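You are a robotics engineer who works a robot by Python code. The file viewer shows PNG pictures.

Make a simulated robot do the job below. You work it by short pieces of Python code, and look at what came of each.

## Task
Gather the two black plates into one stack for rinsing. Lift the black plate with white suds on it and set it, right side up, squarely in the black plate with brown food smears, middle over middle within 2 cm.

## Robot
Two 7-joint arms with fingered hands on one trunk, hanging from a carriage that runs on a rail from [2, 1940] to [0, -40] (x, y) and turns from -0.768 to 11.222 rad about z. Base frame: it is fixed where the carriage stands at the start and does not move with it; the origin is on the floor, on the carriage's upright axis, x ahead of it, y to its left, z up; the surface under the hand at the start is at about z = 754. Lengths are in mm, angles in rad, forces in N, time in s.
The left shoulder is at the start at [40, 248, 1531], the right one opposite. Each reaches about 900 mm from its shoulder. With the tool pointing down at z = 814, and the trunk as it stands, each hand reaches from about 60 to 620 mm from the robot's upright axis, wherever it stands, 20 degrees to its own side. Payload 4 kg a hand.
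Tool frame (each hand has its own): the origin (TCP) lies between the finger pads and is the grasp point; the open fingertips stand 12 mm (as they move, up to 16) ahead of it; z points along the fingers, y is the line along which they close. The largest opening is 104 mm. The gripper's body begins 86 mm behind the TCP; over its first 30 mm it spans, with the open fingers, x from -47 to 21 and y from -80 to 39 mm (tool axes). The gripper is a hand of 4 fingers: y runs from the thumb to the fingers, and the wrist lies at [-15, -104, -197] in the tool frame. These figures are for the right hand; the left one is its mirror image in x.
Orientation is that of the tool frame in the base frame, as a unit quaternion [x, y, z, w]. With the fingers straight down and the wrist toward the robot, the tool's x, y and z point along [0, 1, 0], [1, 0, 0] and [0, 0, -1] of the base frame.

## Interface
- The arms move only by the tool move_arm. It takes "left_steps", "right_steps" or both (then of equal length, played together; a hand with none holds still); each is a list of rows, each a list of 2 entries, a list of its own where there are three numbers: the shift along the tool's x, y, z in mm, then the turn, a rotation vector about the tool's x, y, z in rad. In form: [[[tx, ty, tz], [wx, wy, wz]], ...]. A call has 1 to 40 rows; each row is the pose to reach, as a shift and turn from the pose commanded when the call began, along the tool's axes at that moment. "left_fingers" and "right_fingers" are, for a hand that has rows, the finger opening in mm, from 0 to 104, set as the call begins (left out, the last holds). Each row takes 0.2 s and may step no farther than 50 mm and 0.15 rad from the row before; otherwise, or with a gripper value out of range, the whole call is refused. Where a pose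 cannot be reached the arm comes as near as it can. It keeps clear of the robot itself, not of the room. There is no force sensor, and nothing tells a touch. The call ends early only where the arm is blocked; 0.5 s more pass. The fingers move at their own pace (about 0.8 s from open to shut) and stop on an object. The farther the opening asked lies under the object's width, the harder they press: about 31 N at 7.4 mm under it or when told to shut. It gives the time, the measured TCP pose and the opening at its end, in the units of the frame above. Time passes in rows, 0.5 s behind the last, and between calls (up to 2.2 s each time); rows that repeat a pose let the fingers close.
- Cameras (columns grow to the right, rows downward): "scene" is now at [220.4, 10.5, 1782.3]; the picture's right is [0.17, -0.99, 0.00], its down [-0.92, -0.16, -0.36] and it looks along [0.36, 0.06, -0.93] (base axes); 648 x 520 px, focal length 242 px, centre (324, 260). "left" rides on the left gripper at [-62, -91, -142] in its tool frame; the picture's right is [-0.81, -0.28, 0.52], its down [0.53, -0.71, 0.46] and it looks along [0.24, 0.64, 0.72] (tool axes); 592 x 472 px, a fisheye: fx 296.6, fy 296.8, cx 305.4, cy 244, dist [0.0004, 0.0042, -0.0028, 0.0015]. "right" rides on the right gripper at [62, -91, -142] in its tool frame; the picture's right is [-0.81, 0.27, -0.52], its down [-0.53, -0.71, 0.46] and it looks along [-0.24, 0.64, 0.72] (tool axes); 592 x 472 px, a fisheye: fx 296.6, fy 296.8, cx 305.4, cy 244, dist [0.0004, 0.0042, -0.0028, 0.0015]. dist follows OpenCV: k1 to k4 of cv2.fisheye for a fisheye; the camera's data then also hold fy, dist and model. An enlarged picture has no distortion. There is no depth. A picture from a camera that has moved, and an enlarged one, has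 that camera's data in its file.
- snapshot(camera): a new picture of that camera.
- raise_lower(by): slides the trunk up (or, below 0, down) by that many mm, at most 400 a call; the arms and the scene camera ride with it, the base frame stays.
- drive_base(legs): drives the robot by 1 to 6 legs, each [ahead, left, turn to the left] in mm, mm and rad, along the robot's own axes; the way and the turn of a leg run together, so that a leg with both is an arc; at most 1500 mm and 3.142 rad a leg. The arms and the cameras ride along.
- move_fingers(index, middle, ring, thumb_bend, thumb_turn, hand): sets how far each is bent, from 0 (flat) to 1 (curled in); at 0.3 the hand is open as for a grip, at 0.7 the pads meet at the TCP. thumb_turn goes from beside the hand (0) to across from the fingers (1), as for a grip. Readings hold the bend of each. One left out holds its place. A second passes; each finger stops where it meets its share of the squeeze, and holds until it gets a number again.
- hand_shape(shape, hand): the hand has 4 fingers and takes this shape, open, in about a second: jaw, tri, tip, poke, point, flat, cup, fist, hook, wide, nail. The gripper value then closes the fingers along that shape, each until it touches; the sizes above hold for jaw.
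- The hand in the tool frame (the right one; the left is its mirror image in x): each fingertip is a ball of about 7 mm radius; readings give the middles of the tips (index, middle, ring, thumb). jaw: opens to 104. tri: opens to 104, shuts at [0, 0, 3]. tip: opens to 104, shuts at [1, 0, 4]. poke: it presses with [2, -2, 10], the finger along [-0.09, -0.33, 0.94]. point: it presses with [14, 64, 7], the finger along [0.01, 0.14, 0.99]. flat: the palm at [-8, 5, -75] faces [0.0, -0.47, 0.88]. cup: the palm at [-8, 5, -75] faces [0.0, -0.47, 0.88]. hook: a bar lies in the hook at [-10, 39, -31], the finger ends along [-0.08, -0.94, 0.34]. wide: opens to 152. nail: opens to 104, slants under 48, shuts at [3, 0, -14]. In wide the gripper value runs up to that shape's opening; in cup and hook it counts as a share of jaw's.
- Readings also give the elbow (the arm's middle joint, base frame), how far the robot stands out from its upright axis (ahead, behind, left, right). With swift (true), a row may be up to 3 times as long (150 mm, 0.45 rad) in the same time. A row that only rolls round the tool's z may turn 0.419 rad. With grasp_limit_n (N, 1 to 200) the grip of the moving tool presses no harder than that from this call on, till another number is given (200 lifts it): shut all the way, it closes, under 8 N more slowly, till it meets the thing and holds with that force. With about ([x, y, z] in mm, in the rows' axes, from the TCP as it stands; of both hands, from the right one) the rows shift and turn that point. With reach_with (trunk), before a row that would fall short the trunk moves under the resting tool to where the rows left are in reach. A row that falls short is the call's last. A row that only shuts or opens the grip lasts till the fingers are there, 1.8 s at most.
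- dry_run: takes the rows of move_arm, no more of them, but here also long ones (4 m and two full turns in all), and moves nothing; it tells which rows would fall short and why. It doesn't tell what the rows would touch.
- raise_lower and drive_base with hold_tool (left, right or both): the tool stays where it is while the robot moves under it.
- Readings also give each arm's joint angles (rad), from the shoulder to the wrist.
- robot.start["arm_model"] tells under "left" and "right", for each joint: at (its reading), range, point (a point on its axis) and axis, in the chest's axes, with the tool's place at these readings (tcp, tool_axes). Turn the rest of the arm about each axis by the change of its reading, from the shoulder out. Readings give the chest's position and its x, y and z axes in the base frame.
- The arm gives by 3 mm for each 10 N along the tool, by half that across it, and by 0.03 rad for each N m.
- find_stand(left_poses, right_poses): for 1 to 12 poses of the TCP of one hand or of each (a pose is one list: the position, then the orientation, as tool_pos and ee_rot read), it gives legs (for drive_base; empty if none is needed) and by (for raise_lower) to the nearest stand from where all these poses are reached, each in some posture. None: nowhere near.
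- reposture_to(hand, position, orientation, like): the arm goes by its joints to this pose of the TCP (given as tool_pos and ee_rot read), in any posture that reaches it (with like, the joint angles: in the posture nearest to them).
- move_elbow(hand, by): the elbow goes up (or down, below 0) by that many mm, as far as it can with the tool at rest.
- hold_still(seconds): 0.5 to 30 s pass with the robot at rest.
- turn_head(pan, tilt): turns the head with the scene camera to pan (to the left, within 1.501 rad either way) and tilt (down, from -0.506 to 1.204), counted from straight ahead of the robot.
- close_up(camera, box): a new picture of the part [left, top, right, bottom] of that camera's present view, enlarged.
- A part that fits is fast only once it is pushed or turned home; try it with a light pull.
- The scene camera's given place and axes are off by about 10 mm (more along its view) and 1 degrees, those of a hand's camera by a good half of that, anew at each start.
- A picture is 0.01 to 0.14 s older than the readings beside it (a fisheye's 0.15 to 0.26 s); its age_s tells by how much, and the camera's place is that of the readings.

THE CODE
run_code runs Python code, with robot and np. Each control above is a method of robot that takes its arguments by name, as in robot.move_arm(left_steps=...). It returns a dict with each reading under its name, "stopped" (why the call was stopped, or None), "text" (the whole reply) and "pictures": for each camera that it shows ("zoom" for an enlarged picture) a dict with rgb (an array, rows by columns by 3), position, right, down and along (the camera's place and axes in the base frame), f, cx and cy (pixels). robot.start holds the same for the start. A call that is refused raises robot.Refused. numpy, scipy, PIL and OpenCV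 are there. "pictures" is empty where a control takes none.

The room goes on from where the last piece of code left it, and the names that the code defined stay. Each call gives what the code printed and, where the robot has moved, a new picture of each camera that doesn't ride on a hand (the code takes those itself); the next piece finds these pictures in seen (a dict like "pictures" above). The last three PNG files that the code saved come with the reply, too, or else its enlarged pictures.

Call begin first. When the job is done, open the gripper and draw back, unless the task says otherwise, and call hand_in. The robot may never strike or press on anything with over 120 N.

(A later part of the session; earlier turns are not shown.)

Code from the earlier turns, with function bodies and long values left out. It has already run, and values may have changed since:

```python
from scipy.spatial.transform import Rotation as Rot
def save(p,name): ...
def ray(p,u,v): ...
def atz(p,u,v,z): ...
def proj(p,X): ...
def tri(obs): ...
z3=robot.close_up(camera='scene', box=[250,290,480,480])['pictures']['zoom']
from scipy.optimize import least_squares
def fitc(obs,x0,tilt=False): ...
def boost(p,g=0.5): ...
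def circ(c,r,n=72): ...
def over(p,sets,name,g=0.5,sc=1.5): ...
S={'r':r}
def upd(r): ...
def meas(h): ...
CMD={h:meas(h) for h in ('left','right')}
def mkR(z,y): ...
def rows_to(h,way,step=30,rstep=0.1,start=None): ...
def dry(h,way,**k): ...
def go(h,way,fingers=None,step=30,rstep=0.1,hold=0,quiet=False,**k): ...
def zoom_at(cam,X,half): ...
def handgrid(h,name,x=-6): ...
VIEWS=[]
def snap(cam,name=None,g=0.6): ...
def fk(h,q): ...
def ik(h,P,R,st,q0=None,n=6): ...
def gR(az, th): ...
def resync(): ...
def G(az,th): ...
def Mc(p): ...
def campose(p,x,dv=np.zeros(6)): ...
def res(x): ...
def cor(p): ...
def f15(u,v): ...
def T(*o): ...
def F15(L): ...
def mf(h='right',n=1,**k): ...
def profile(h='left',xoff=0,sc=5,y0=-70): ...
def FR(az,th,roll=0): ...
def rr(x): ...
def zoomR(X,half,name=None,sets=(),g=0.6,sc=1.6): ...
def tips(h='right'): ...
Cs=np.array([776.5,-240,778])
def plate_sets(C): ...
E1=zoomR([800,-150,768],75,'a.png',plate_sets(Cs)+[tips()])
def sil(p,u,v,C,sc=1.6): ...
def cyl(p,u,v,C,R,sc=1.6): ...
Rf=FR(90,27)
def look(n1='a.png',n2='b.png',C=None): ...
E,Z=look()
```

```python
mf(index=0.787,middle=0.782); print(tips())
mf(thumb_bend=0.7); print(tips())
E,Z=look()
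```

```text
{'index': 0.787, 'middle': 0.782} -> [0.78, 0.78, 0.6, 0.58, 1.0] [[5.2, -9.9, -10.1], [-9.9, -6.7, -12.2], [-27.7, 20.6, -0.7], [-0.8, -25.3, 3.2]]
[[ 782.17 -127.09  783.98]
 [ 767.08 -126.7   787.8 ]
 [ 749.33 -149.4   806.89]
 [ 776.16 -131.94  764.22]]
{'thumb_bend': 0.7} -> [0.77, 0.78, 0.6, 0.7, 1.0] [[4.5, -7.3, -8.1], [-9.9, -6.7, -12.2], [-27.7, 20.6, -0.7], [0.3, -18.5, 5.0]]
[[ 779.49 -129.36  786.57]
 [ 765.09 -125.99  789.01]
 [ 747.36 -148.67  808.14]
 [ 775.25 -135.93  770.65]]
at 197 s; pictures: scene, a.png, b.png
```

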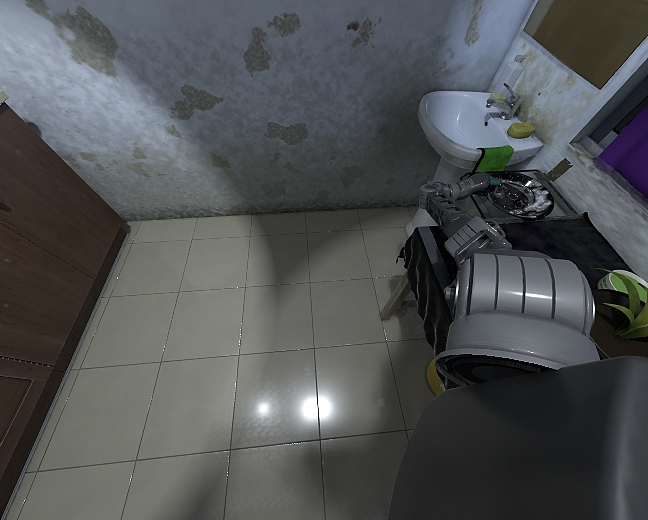

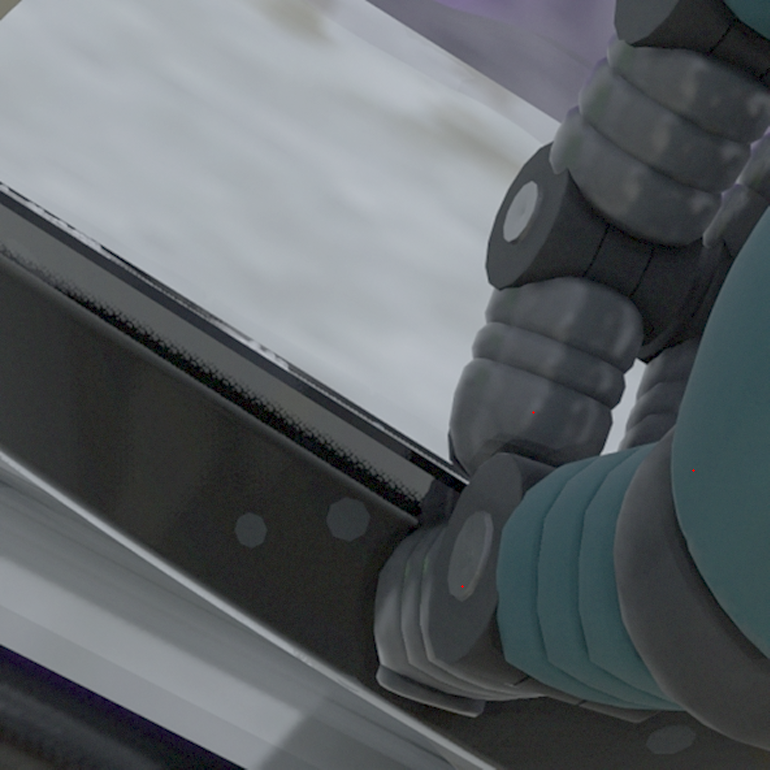

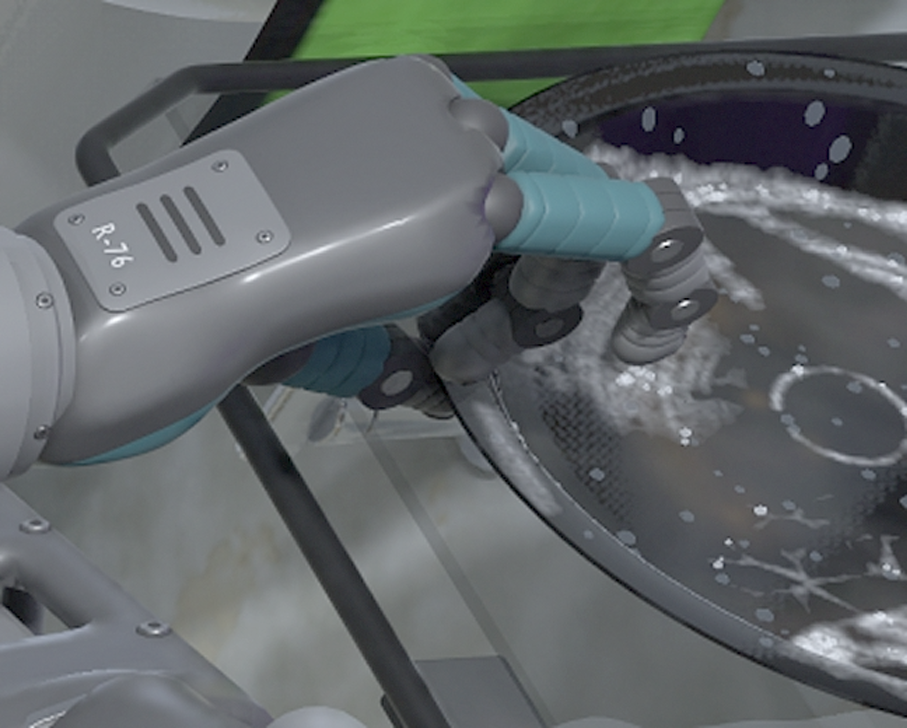

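```python
print(S['r']['right_tool_pos'],S['r']['right_ee_rot'],S['r']['right_joint angles'])
Z=zoom_at('scene',[776,-220,775],55); over(Z,plate_sets(Cs)[:1],'b.png',g=0.6,sc=1.4)
E=zoomR([800,-200,778],130,'a.png',plate_sets(Cs),g=0.6,sc=1.6)
```

```text
[775.0, -139.9, 789.4] [0.853, 0.001, -0.001, 0.522] [-0.379, 0.85, 0.724, 0.639, -0.789, -1.541, 1.972]
at 201 s; pictures: b.png, a.png
```

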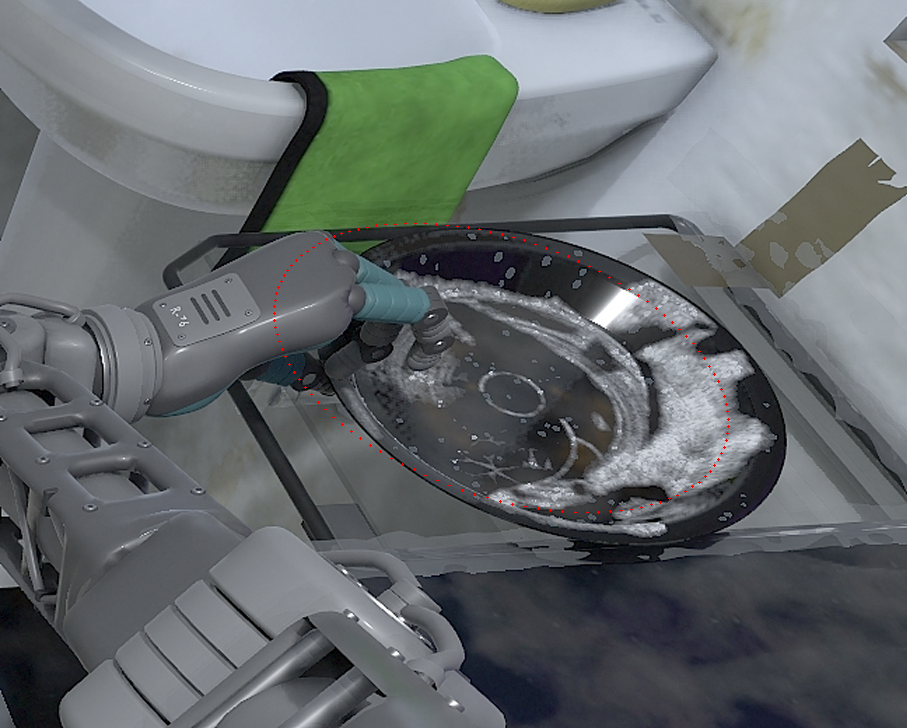

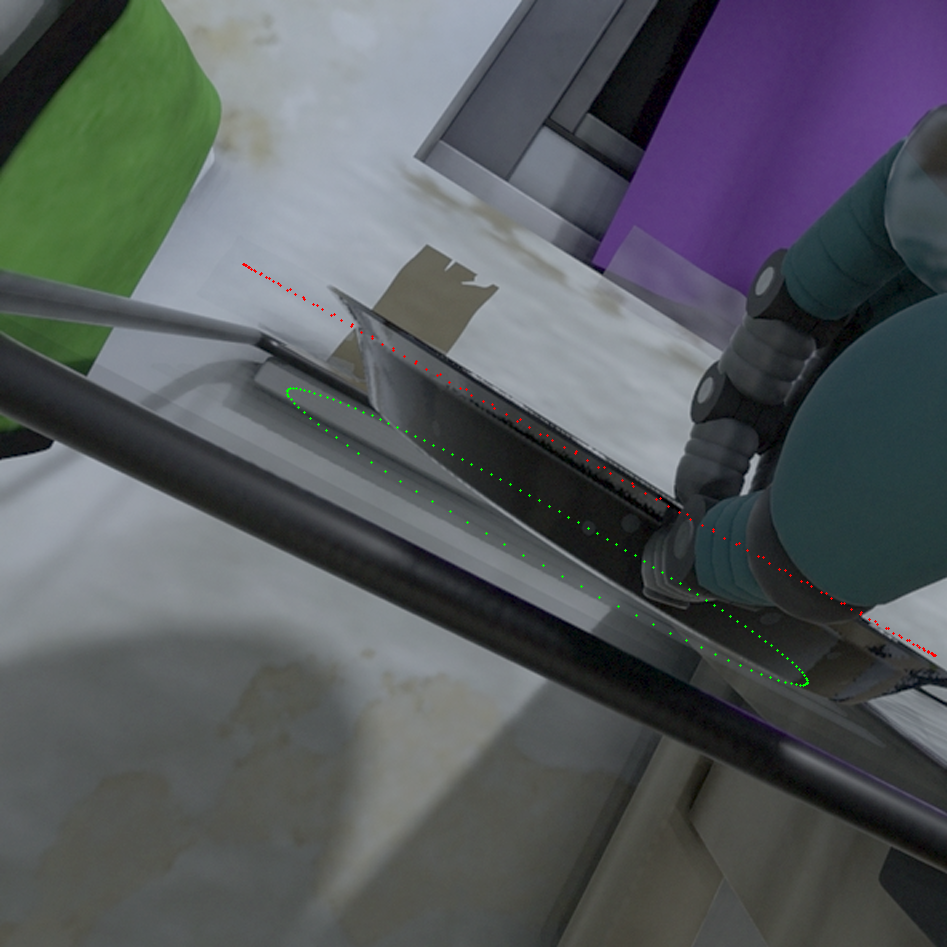

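```python
BOX=[90,230,400,471]
def hv(name=None):
    q=dict(robot.close_up(camera='right',box=BOX)['pictures']['zoom']); q['pose']=meas('right'); q=cor(q)
    if name: over(q,[],name,g=0.6,sc=1.6)
    return q
H0=hv('a.png')
p0,R0=CMD['right']
go('right',[(p0+[0,0,12],None)],step=2,hold=3); print(S['r']['right_fingertips'])
H1=hv('b.png')
Z=zoom_at('scene',[776,-220,775],55); over(Z,plate_sets(Cs)[:1],'c.png',g=0.6,sc=1.4)
```

```text
right at [ 775.1 -140.6  802.9] err [-2.9  0.4  2.6] rot err 0.002 w 3.9 elbow [439.1, 133.5, 933.1] q [-0.431, 0.84, 0.759, 0.716, -0.778, -1.567, 1.934] chest [0.6, 378.9, 1129.1]
[[4.5, -7.3, -8.1], [-9.9, -6.7, -12.2], [-27.7, 20.6, -0.7], [0.3, -18.5, 5.0]]
at 208 s; pictures: scene, a.png, b.png, c.png
```

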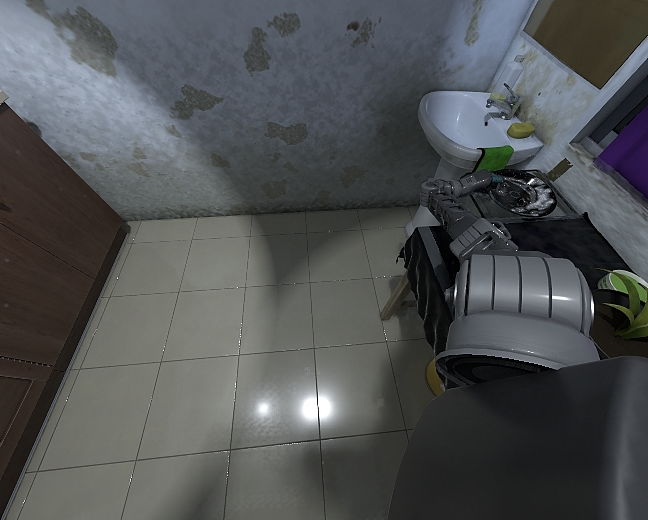

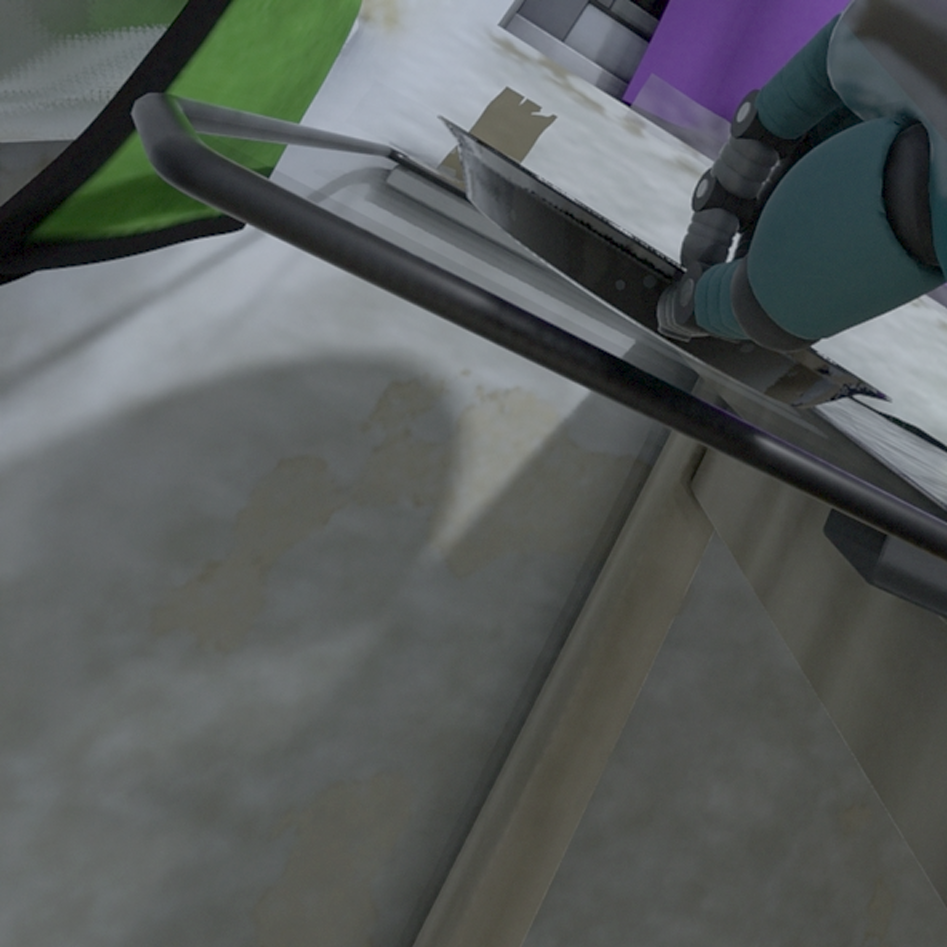

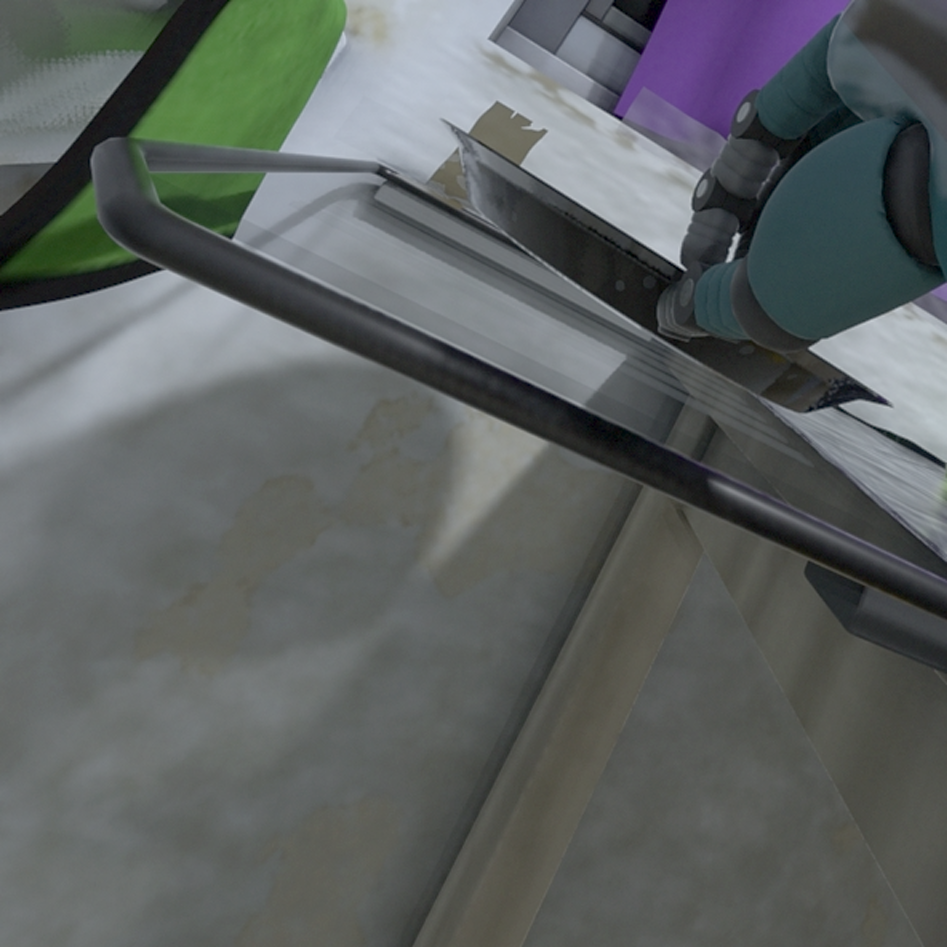

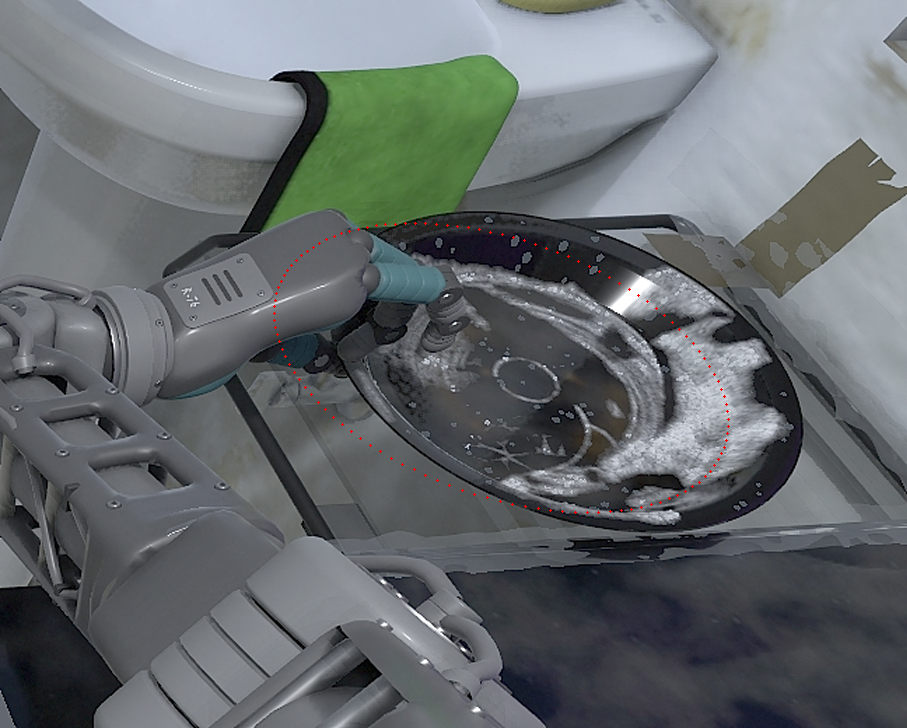

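```python
p0,R0=CMD['right']
go('right',[(p0+[0,0,20],None)],step=3,hold=2)
H2=hv('a.png')
r=upd(robot.hold_still(seconds=5)); print(r['right_fingertips'])
H3=hv('b.png')
Z=zoom_at('scene',[776,-220,800],55); over(Z,[],'c.png',g=0.6,sc=1.4)
```

```text
right at [ 775.6 -140.4  820.7] err [-2.4  0.6  0.4] rot err 0.002 w 3.9 elbow [432.1, 119.2, 941.6] q [-0.501, 0.827, 0.815, 0.819, -0.764, -1.597, 1.876] chest [0.7, 378.8, 1129.1]
[[4.5, -7.3, -8.1], [-10.0, -8.0, -12.1], [-27.7, 20.6, -0.7], [0.3, -18.5, 5.0]]
at 220 s; pictures: scene, a.png, b.png, c.png
```

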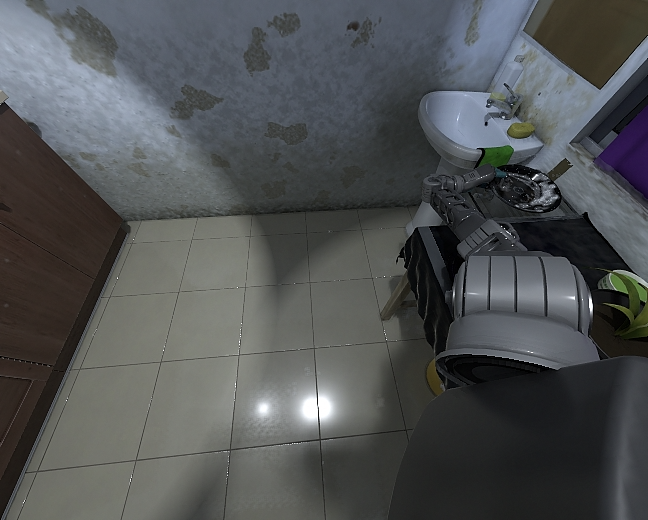

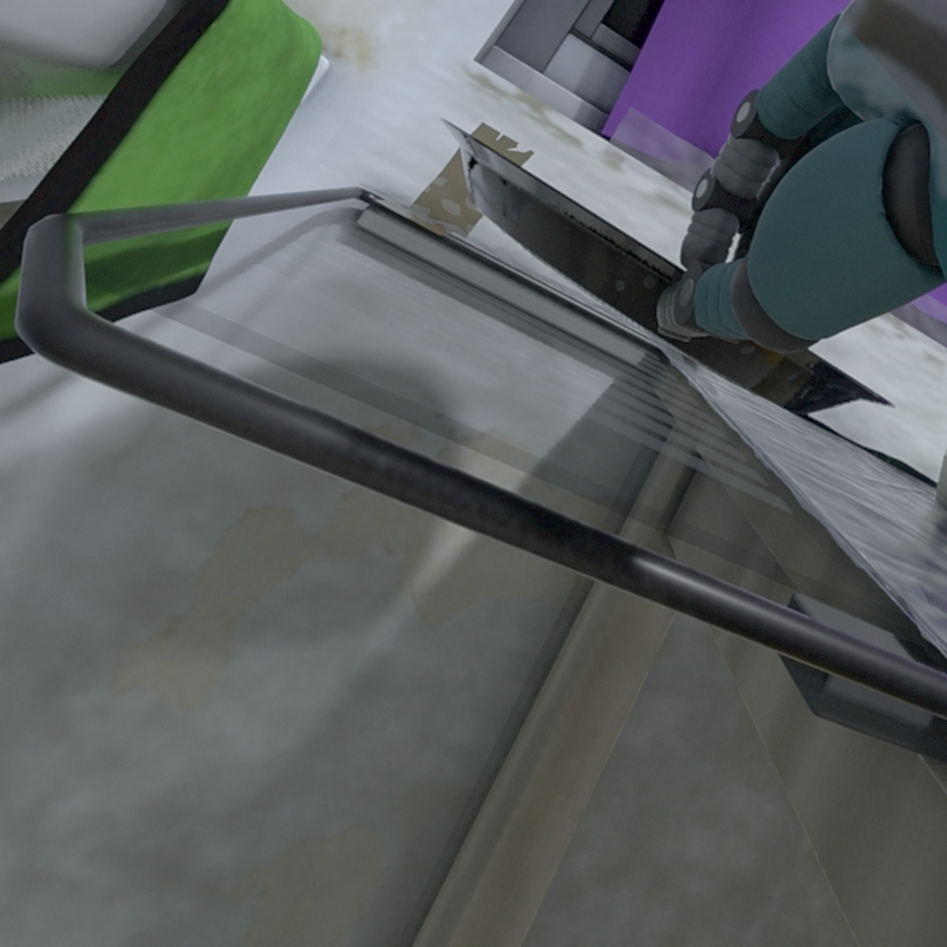

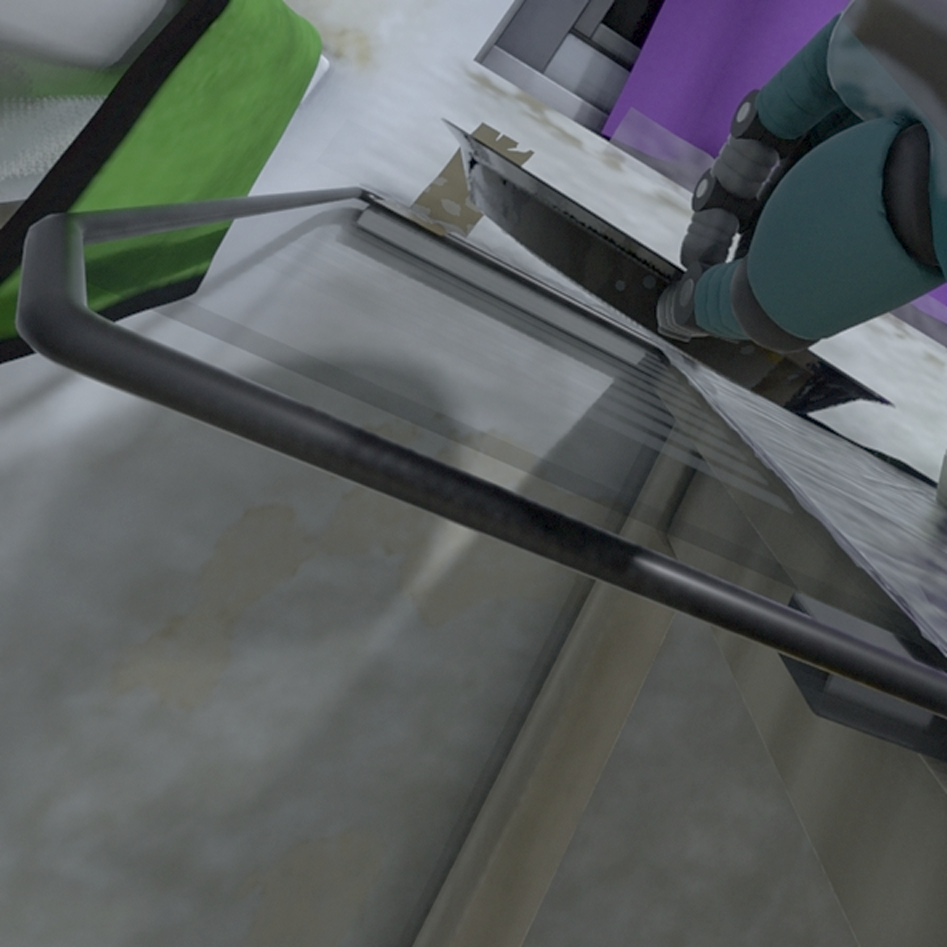

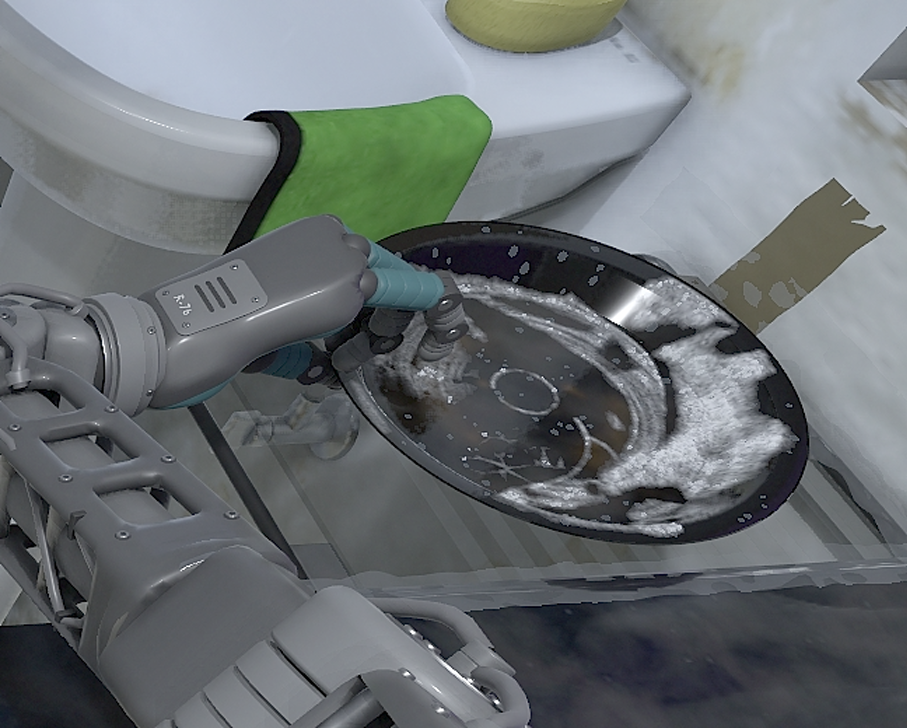

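```python
def f16(u,v): return ((u+.5)/1.6-.5,(v+.5)/1.6-.5)
def ring3(x,r,dz=0,n=720):
    R=Rot.from_rotvec([x[3],x[4],0]); return x[:3]+R.apply(circ([0,0,dz],r,n))
# calibrate the scene camera (rotation only) on known points seen in the last zoom
known=[((236+0,0),None)]
def f14(u,v): return ((u+.5)/1.4-.5,(v+.5)/1.4-.5)
over(H3,[],'a.png',g=0.45,sc=2.2)
t=tips()
Lp=np.array(f16(442,119)); Rp=np.array(f16(894,405))
top=[f16(560,191),f16(650,250),f16(830,364)]; bot=[f16(560,272),f16(630,318),f16(740,384)]
ax=(Rp-Lp)/np.linalg.norm(Rp-Lp)
def dist(uv,pt):
    return np.min(np.linalg.norm(uv-np.array(pt),axis=1))
nrm=np.array([ax[1],-ax[0]])
def env(uv,pt,sg):
    s=(uv-np.array(pt))@ax; h=(uv-np.array(pt))@nrm; i=np.where(np.sign(s[:-1])!=np.sign(s[1:]))[0]
    hs=[h[k]+(h[k+1]-h[k])*(-s[k])/(s[k+1]-s[k]) for k in i]
    return (max(hs) if sg>0 else min(hs)) if hs else 20
def rs(x):
    uv=proj(H3,ring3(x,117,0,2000)); s=uv@ax
    r=list(uv[s.argmin()]-Lp)+list(uv[s.argmax()]-Rp)+[env(uv,p,1) for p in top]
    r+=[(np.linalg.norm((t[0]-x[:3])[:2])-114)/2]
    return r
s=least_squares(rs,[755,-243,810,0,0],x_scale=[1,1,1,.01,.01],diff_step=None); XP=s.x; print(XP[:3],np.degrees(XP[3:]),s.fun)
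over(H3,[ring3(XP,117,0,150),ring3(XP,87,-23.5,150)],'a.png',g=0.5,sc=1.6)
over(Z,[ring3(XP,117,0,150),t],'b.png',g=0.6,sc=1.4)
for st in [(560,1.1,1129),(620,1.1,1129),(620,0.8,1129),(680,0.8,1129)]:
    for Pg in ([640,-100,840],[464,110,830]):
        e,q,pts=ik('right',Pg,Rf,st,q0=S['r']['right_joint angles'],n=1); print(st,'e %.0f'%e,q,pts[3].round(),pts[5].round())
```

```text
[ 753.46 -242.58  811.56] [-1.14 -2.63] [-0.15 -0.38  0.19  0.28 -0.64  0.46  0.15  0.9 ]
(560, 1.1, 1129) e 0 [-0.91  0.5   1.14  1.14 -0.73 -1.43  1.9 ] [305. 217. 952.] [625. 123. 836.]
(560, 1.1, 1129) e 0 [-0.99 -0.07  0.86  2.07 -1.   -1.91  1.77] [123. 250. 933.] [449. 333. 826.]
(620, 1.1, 1129) e 0 [-0.92  0.6   1.15  0.85 -0.72 -1.26  2.  ] [335. 278. 966.] [625. 123. 836.]
(620, 1.1, 1129) e 0 [-1.05 -0.06  0.94  1.98 -0.89 -1.79  1.85] [121. 296. 952.] [449. 333. 826.]
(620, 0.8, 1129) e 0 [-0.65  0.79  0.84  1.01 -0.76 -1.41  1.89] [306. 223. 949.] [625. 123. 836.]
(620, 0.8, 1129) e 0 [-0.89  0.24  0.7   2.02 -1.02 -1.91  1.71] [119. 246. 915.] [449. 333. 826.]
(680, 0.8, 1129) e 0 [-0.59  0.91  0.81  0.69 -0.77 -1.22  2.01] [341. 288. 966.] [625. 123. 836.]
(680, 0.8, 1129) e 0 [-0.98  0.29  0.78  1.92 -0.88 -1.82  1.81] [119. 284. 941.] [449. 333. 826.]
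at 220 s; pictures: a.png, b.png
```

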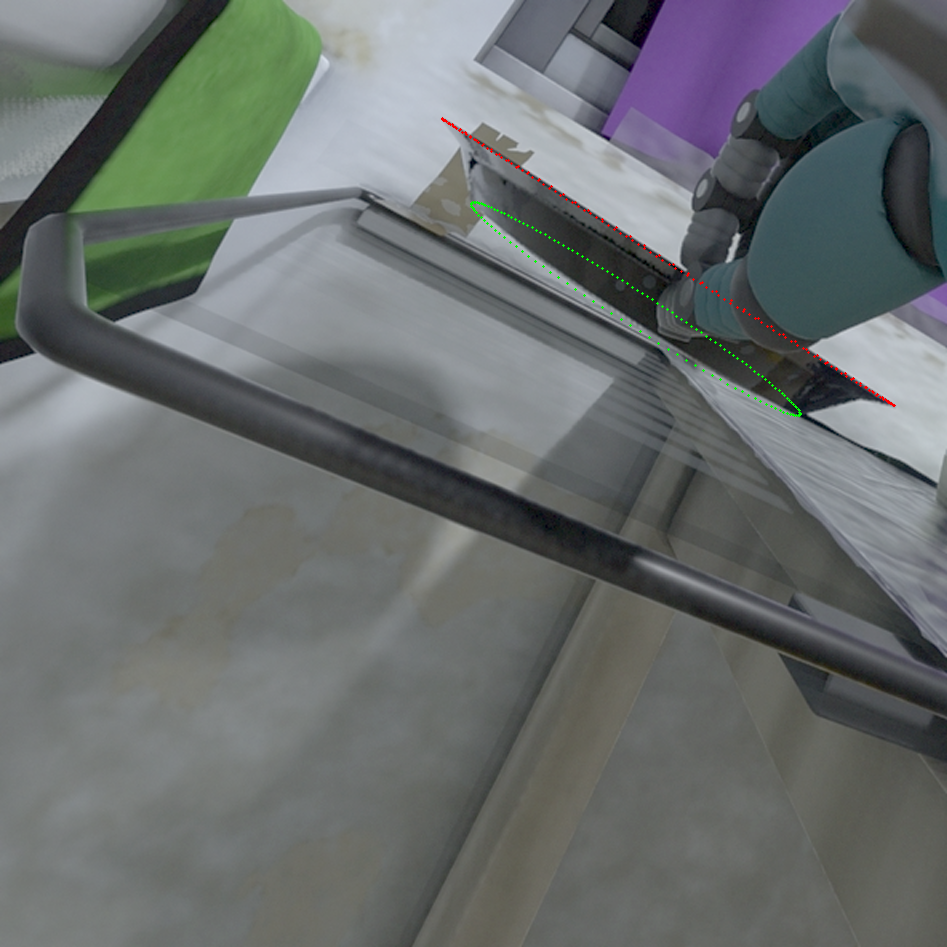

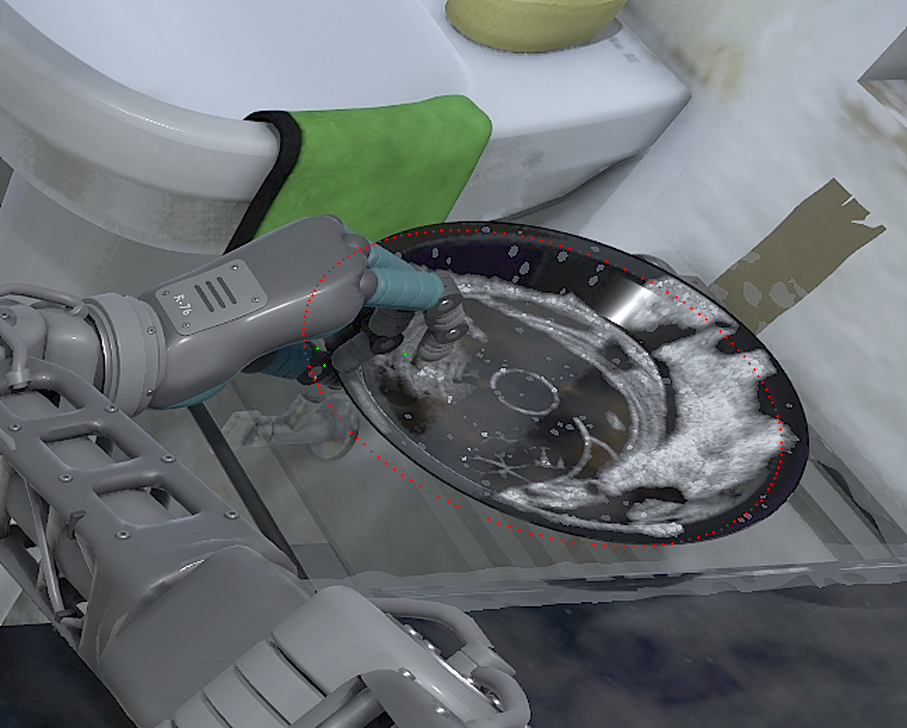

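```python
pm,Rm=H3['pose']; PC=Rm.inv().apply(XP[:3]-pm); PR=Rm.inv()*Rot.from_rotvec([XP[3],XP[4],0]); print(PC)
def plate_now():
    p,R=meas('right'); n=(R*PR).apply([0,0,1]); return p+R.apply(PC),n
way=[([778,-138,838],Rf),([630,-90,842],Rf)]
d=dry('right',way,step=8)
if 'every row is in reach' in d['text']:
    go('right',way,step=8,hold=1); print(plate_now(),S['r']['right_fingertips'])
    H4=hv('a.png')
```

```text
[-21.92  38.43  95.13]
every row is in reach
right fingertips at the last pose, as now bent (base frame): [[633.0, -79.0, 841.0], [618.0, -75.0, 842.0], [600.0, -99.0, 862.0], [627.0, -85.0, 824.0]]
right at [627.5 -90.2 844. ] err [-2.5 -0.2  2. ] rot err 0.004 w 0.5 elbow [266.6, 89.7, 885.3] q [-0.675, 0.29, 1.038, 1.663, -1.03, -1.758, 1.593] chest [1.1, 378.8, 1129.4]
(array([ 605.46, -192.42,  835.42]), array([-0.05,  0.02,  1.  ])) [[6.1, -3.7, -6.4], [-10.2, -5.8, -9.6], [-27.2, 21.3, 0.5], [-1.2, -12.2, 2.8]]
at 228 s; pictures: scene, a.png
```

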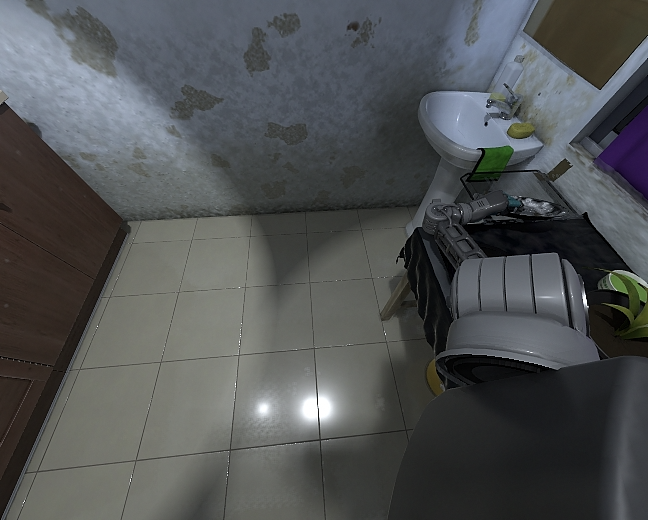

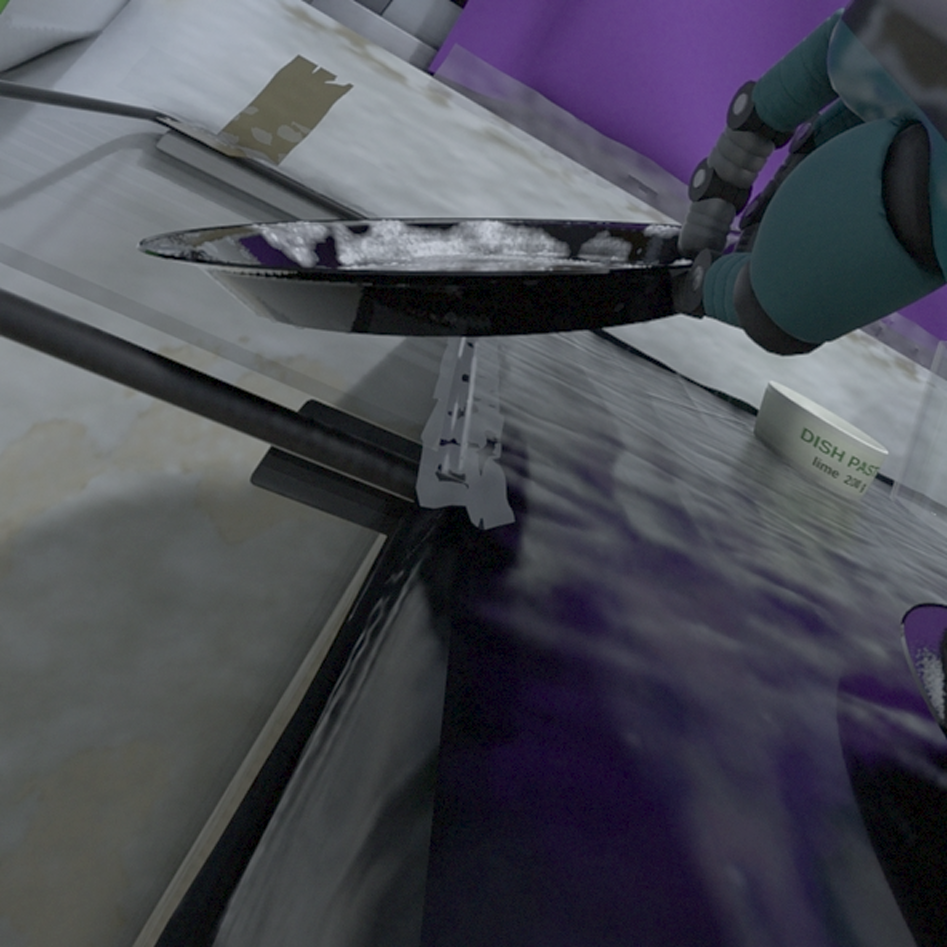

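```python
t=tips(); print(t)
pts=[f16(*x) for x in [(139,246),(165,234),(240,224),(350,218),(470,218),(600,221),(680,226),(170,259),(240,268),(330,273),(450,273),(560,271),(650,267)]]
def ring3(x,r,dz=0,n=720):
    R=Rot.from_rotvec([x[3],x[4],0]); return x[:3]+R.apply(circ([0,0,dz],r,n))
def circres(p,x,pts,r=117,dz=0):
    uv=proj(p,ring3(x,r,dz,1440)); out=[]
    for q in pts:
        dd=uv-np.array(q); i=np.argmin((dd**2).sum(1)); tg=uv[(i+1)%len(uv)]-uv[i-1]; tg/=np.linalg.norm(tg)
        out.append(dd[i,0]*tg[1]-dd[i,1]*tg[0])
    return out
best=[]
for x0 in ([700,-170,790,0.1,0.4],[680,-190,800,0.2,0.4],[710,-150,785,0,0.5]):
    s=least_squares(lambda x:circres(H4,x,pts)+[(np.linalg.norm(t[0]-x[:3])-112)/3],x0,x_scale=[1,1,1,.01,.01]); print(s.x[:3],np.degrees(s.x[3:]),s.cost); best.append((s.cost,s.x))
XP=min(best,key=lambda b:b[0])[1]
for rr_,dz in ((117,-1),(87,-23.5)):
    c=ring3(XP,rr_,dz); print('lowest',c[c[:,2].argmin()])
over(H4,[ring3(XP,117,0,150),ring3(XP,87,-23.5,150)],'a.png',g=0.5,sc=1.6)
Z=zoom_at('scene',[680,-150,800],65); over(Z,[ring3(XP,117,0,150),t],'b.png',g=0.6,sc=1.4)
p=snap('right','c.png')
```

```text
[[ 633.61  -82.83  843.57]
 [ 617.31  -79.01  843.17]
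 [ 600.32 -100.23  862.83]
 [ 626.28  -87.19  831.85]]
[ 673.53 -185.3   812.94] [ 0.83 28.22] 4.134453540095742
[ 668.78 -184.03  804.13] [12.69 27.4 ] 4.170045205936851
[ 668.78 -184.03  804.13] [12.69 27.4 ] 4.1700452059321504
lowest [ 776.11 -187.94  756.72]
lowest [ 739.05 -186.94  751.08]
at 231 s; pictures: a.png, b.png, c.png
```

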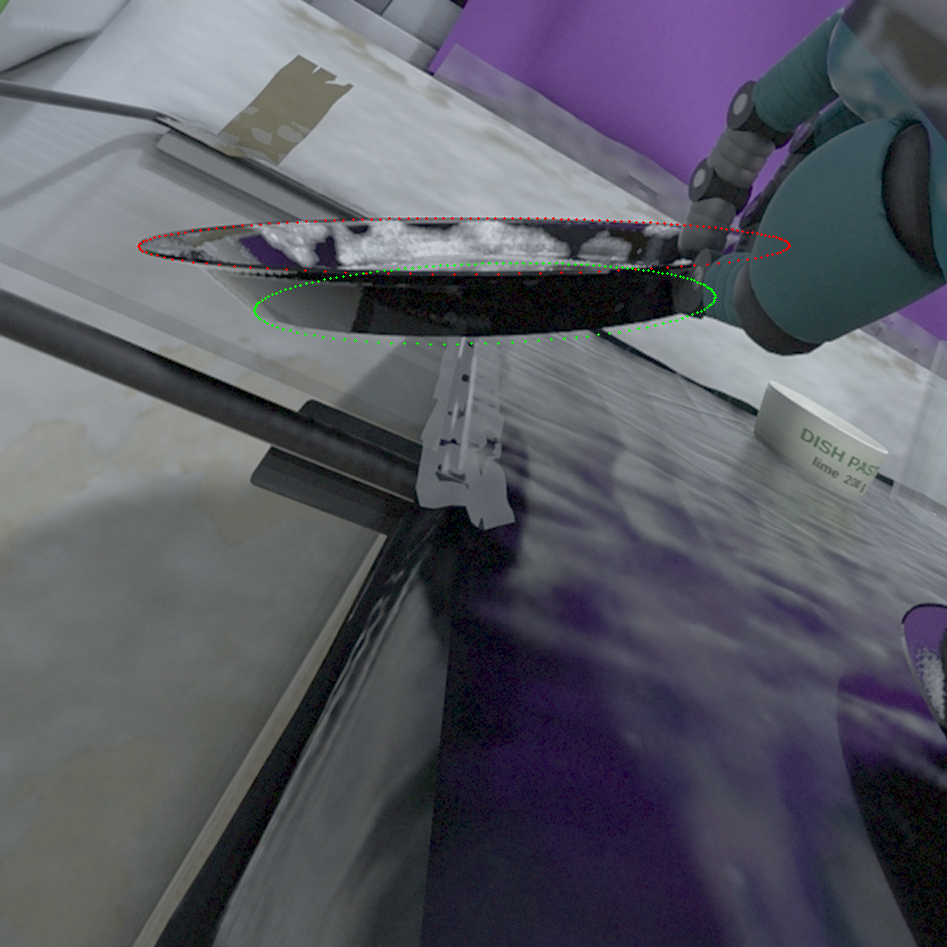

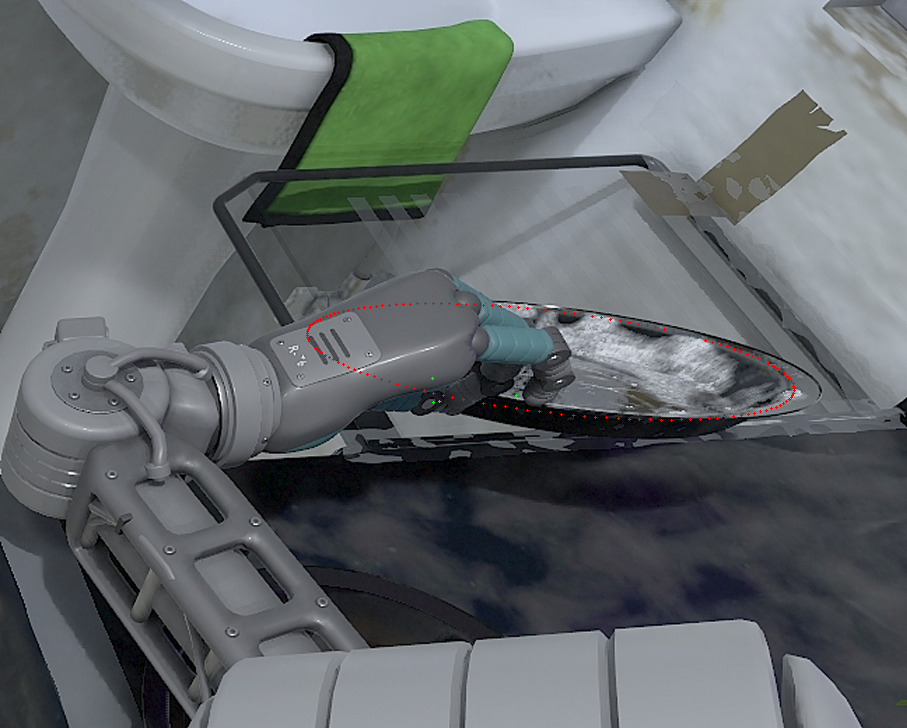

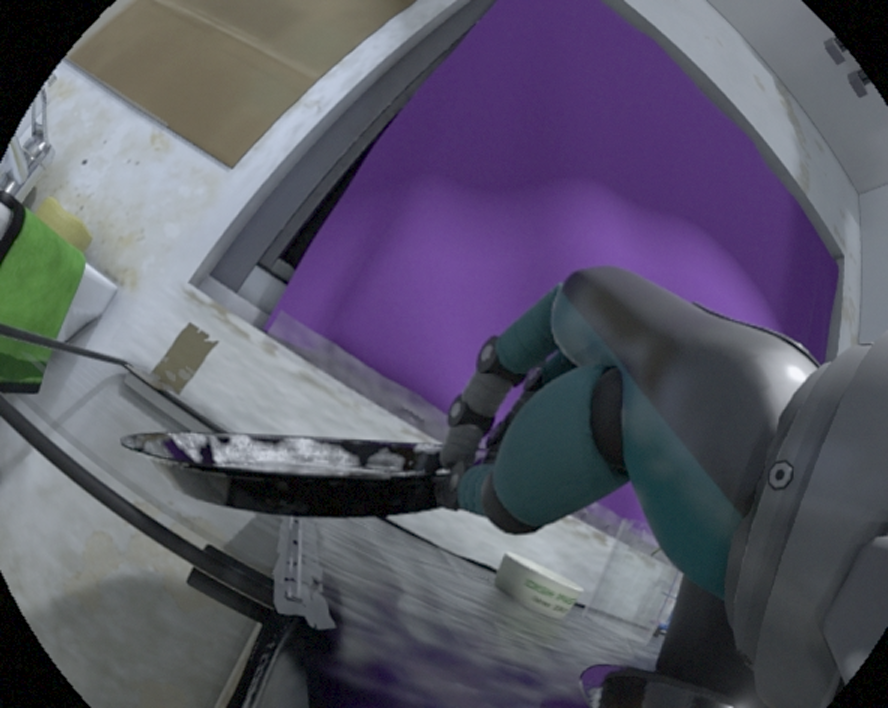

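```python
xb,f=fitc([(z3,[(113,185),(170,125),(227,185),(170,246)]),(cor(VIEWS[7]),[(100,115),(63,72),(28,215),(78,185)]),(cor(VIEWS[5]),[(60,228),(25,169),(30,267)])],[230,75,820,80]); print('bowl',xb,f)
r=upd(robot.move_elbow(hand='right',by=45)); print(r['right_elbow'],r['right_joint angles'],r['right_tool_pos'],r['right_fingertips'])
H5=hv('a.png')
WR=np.array([-15,-104,-197.])
p0,R0=CMD['right']; pm,Rm=meas('right'); pin0=(tips()[0]+tips()[3])/2; loc=Rm.inv().apply(pin0-pm); dcm=p0-pm
piv=np.array([738,-187,754.]); way=[]
for a in np.arange(2,28.1,2):
    Ry=Rot.from_rotvec([0,-np.radians(a),0]); pin=piv+Ry.apply(pin0-piv)
    Rr=Rot.from_rotvec([0,-np.radians(a)*0.75,0])*R0
    for pt in np.arange(0,20,0.25):
        R=Rot.from_rotvec([np.radians(pt),0,0])*Rr; P=pin-R.apply(loc)
        if (P+R.apply(WR))[2]>=838-20*a/28-0.5: break
    way.append((P+dcm,R)); print(a,pin.round(1),pt,(P+R.apply(WR)).round(),(P+R.apply([62,-91,-142])).round(),(P+R.apply(np.array(r['right_fingertips'])))[:,2].round())
d=dry('right',way,step=3,rstep=0.03)
```

```text
bowl [203.61  58.7  811.93  76.42] [ 7.84 -2.39 -5.23  2.97 -3.04 -2.24 -0.31 -0.97  5.61 -6.55  4.31]
[278.9, 54.7, 921.8] [-0.853, 0.4, 0.932, 1.663, -0.817, -1.904, 1.707] [627.2, -89.9, 843.7] [[6.1, -3.7, -6.4], [-10.2, -5.8, -9.6], [-27.2, 21.3, 0.5], [-1.2, -12.2, 2.8]]
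2.0 [626.8 -84.7 833.6] 0.0 [609. 133. 836.] [687.  78. 825.] [840. 839. 858. 828.]
4.0 [624.1 -84.7 829.6] 1.0 [606. 133. 836.] [684.  78. 825.] [836. 835. 853. 824.]
6.0 [621.5 -84.7 825.6] 1.75 [604. 133. 834.] [682.  78. 825.] [832. 830. 848. 819.]
8.0 [619.1 -84.7 821.5] 2.5 [601. 133. 832.] [679.  78. 825.] [828. 826. 843. 815.]
10.0 [616.8 -84.7 817.3] 3.25 [599. 132. 830.] [677.  78. 824.] [824. 821. 837. 811.]
12.0 [614.7 -84.7 813. ] 4.25 [597. 132. 829.] [675.  78. 824.] [820. 817. 832. 807.]
14.0 [612.7 -84.7 808.7] 5.25 [595. 132. 828.] [673.  77. 824.] [815. 812. 826. 802.]
16.0 [610.8 -84.7 804.3] 6.0 [593. 132. 826.] [671.  77. 824.] [811. 808. 821. 798.]
18.0 [609.2 -84.7 799.8] 7.0 [591. 131. 825.] [669.  76. 823.] [807. 803. 815. 793.]
20.0 [607.6 -84.7 795.3] 8.0 [590. 131. 824.] [668.  76. 823.] [802. 798. 809. 788.]
22.0 [606.3 -84.7 790.7] 8.75 [589. 131. 822.] [666.  75. 822.] [798. 793. 804. 784.]
24.0 [605.1 -84.7 786.1] 9.75 [588. 130. 820.] [665.  74. 822.] [793. 788. 798. 779.]
26.0 [604.  -84.7 781.4] 10.75 [587. 130. 819.] [664.  73. 822.] [788. 783. 792. 774.]
28.0 [603.2 -84.7 776.8] 11.75 [586. 129. 818.] [662.  72. 821.] [784. 779. 786. 770.]
every row is in reach
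right fingertips at the last pose, as now bent (base frame): [[604.0, -84.0, 785.0], [589.0, -79.0, 779.0], [567.0, -102.0, 786.0], [602.0, -86.0, 770.0]]
at 235 s; pictures: scene, a.png
```

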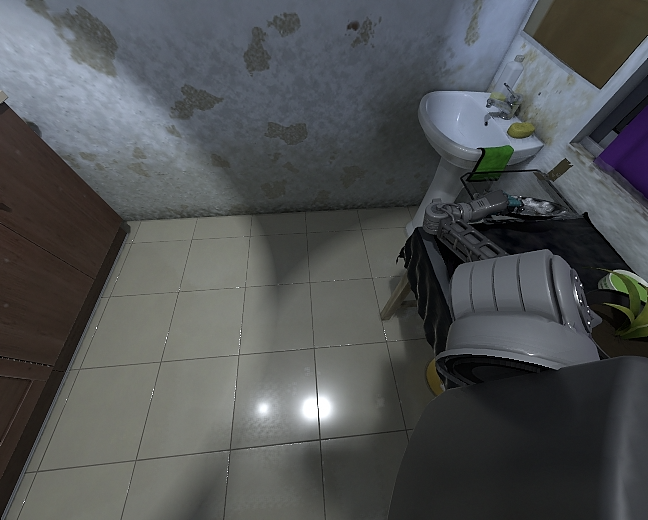

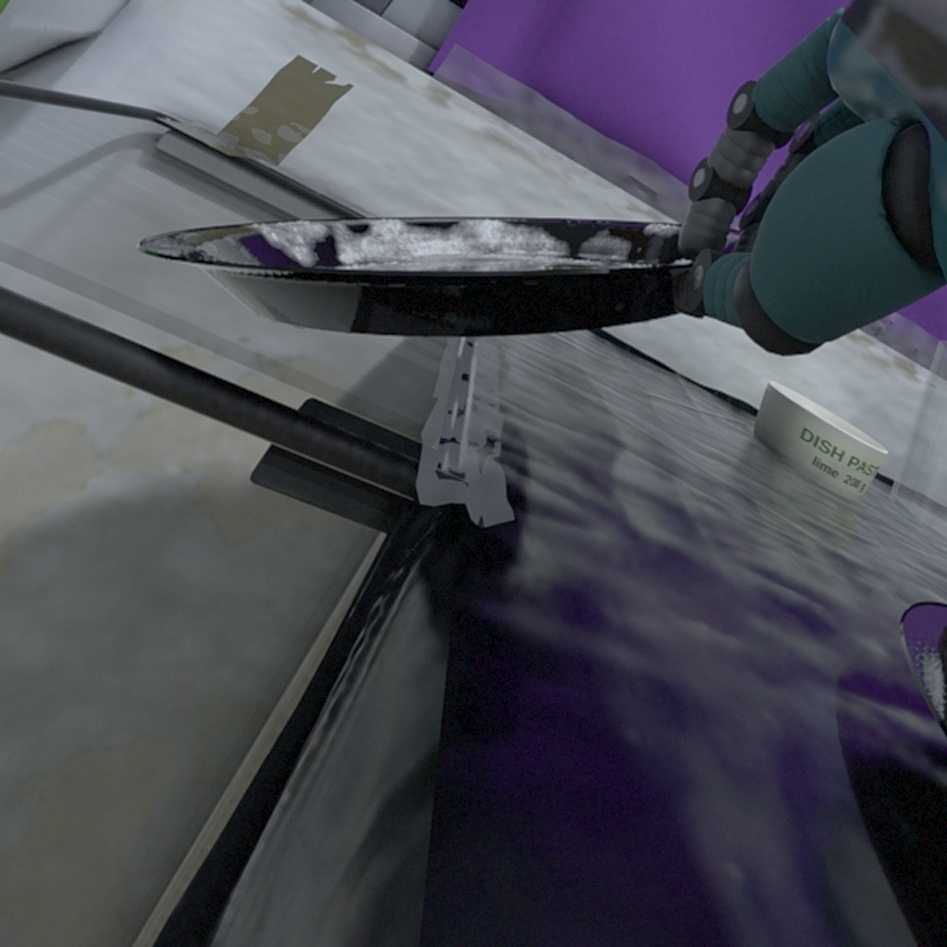

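```python
go('right',way[:7],step=3,rstep=0.03,hold=1); print(S['r']['right_fingertips'],tips())
H5=hv('a.png')
Z=zoom_at('scene',[650,-100,790],75); over(Z,[],'b.png',g=0.6,sc=1.4)
```

```text
right at [610.1 -89.9 814.2] err [-1.82  0.64  1.98] rot err 0.007 w 0.1 elbow [247.4, 111.5, 864.3] q [-0.609, 0.201, 1.082, 1.684, -1.03, -1.719, 1.766] chest [0.5, 380.1, 1129.3]
[[6.1, -3.7, -6.4], [-10.2, -5.8, -9.6], [-27.2, 21.3, 0.5], [-1.2, -12.2, 2.8]] [[ 616.19  -82.62  815.54]
 [ 600.24  -78.5   812.58]
 [ 579.98 -101.08  826.9 ]
 [ 611.08  -85.81  802.35]]
at 243 s; pictures: scene, a.png, b.png
```

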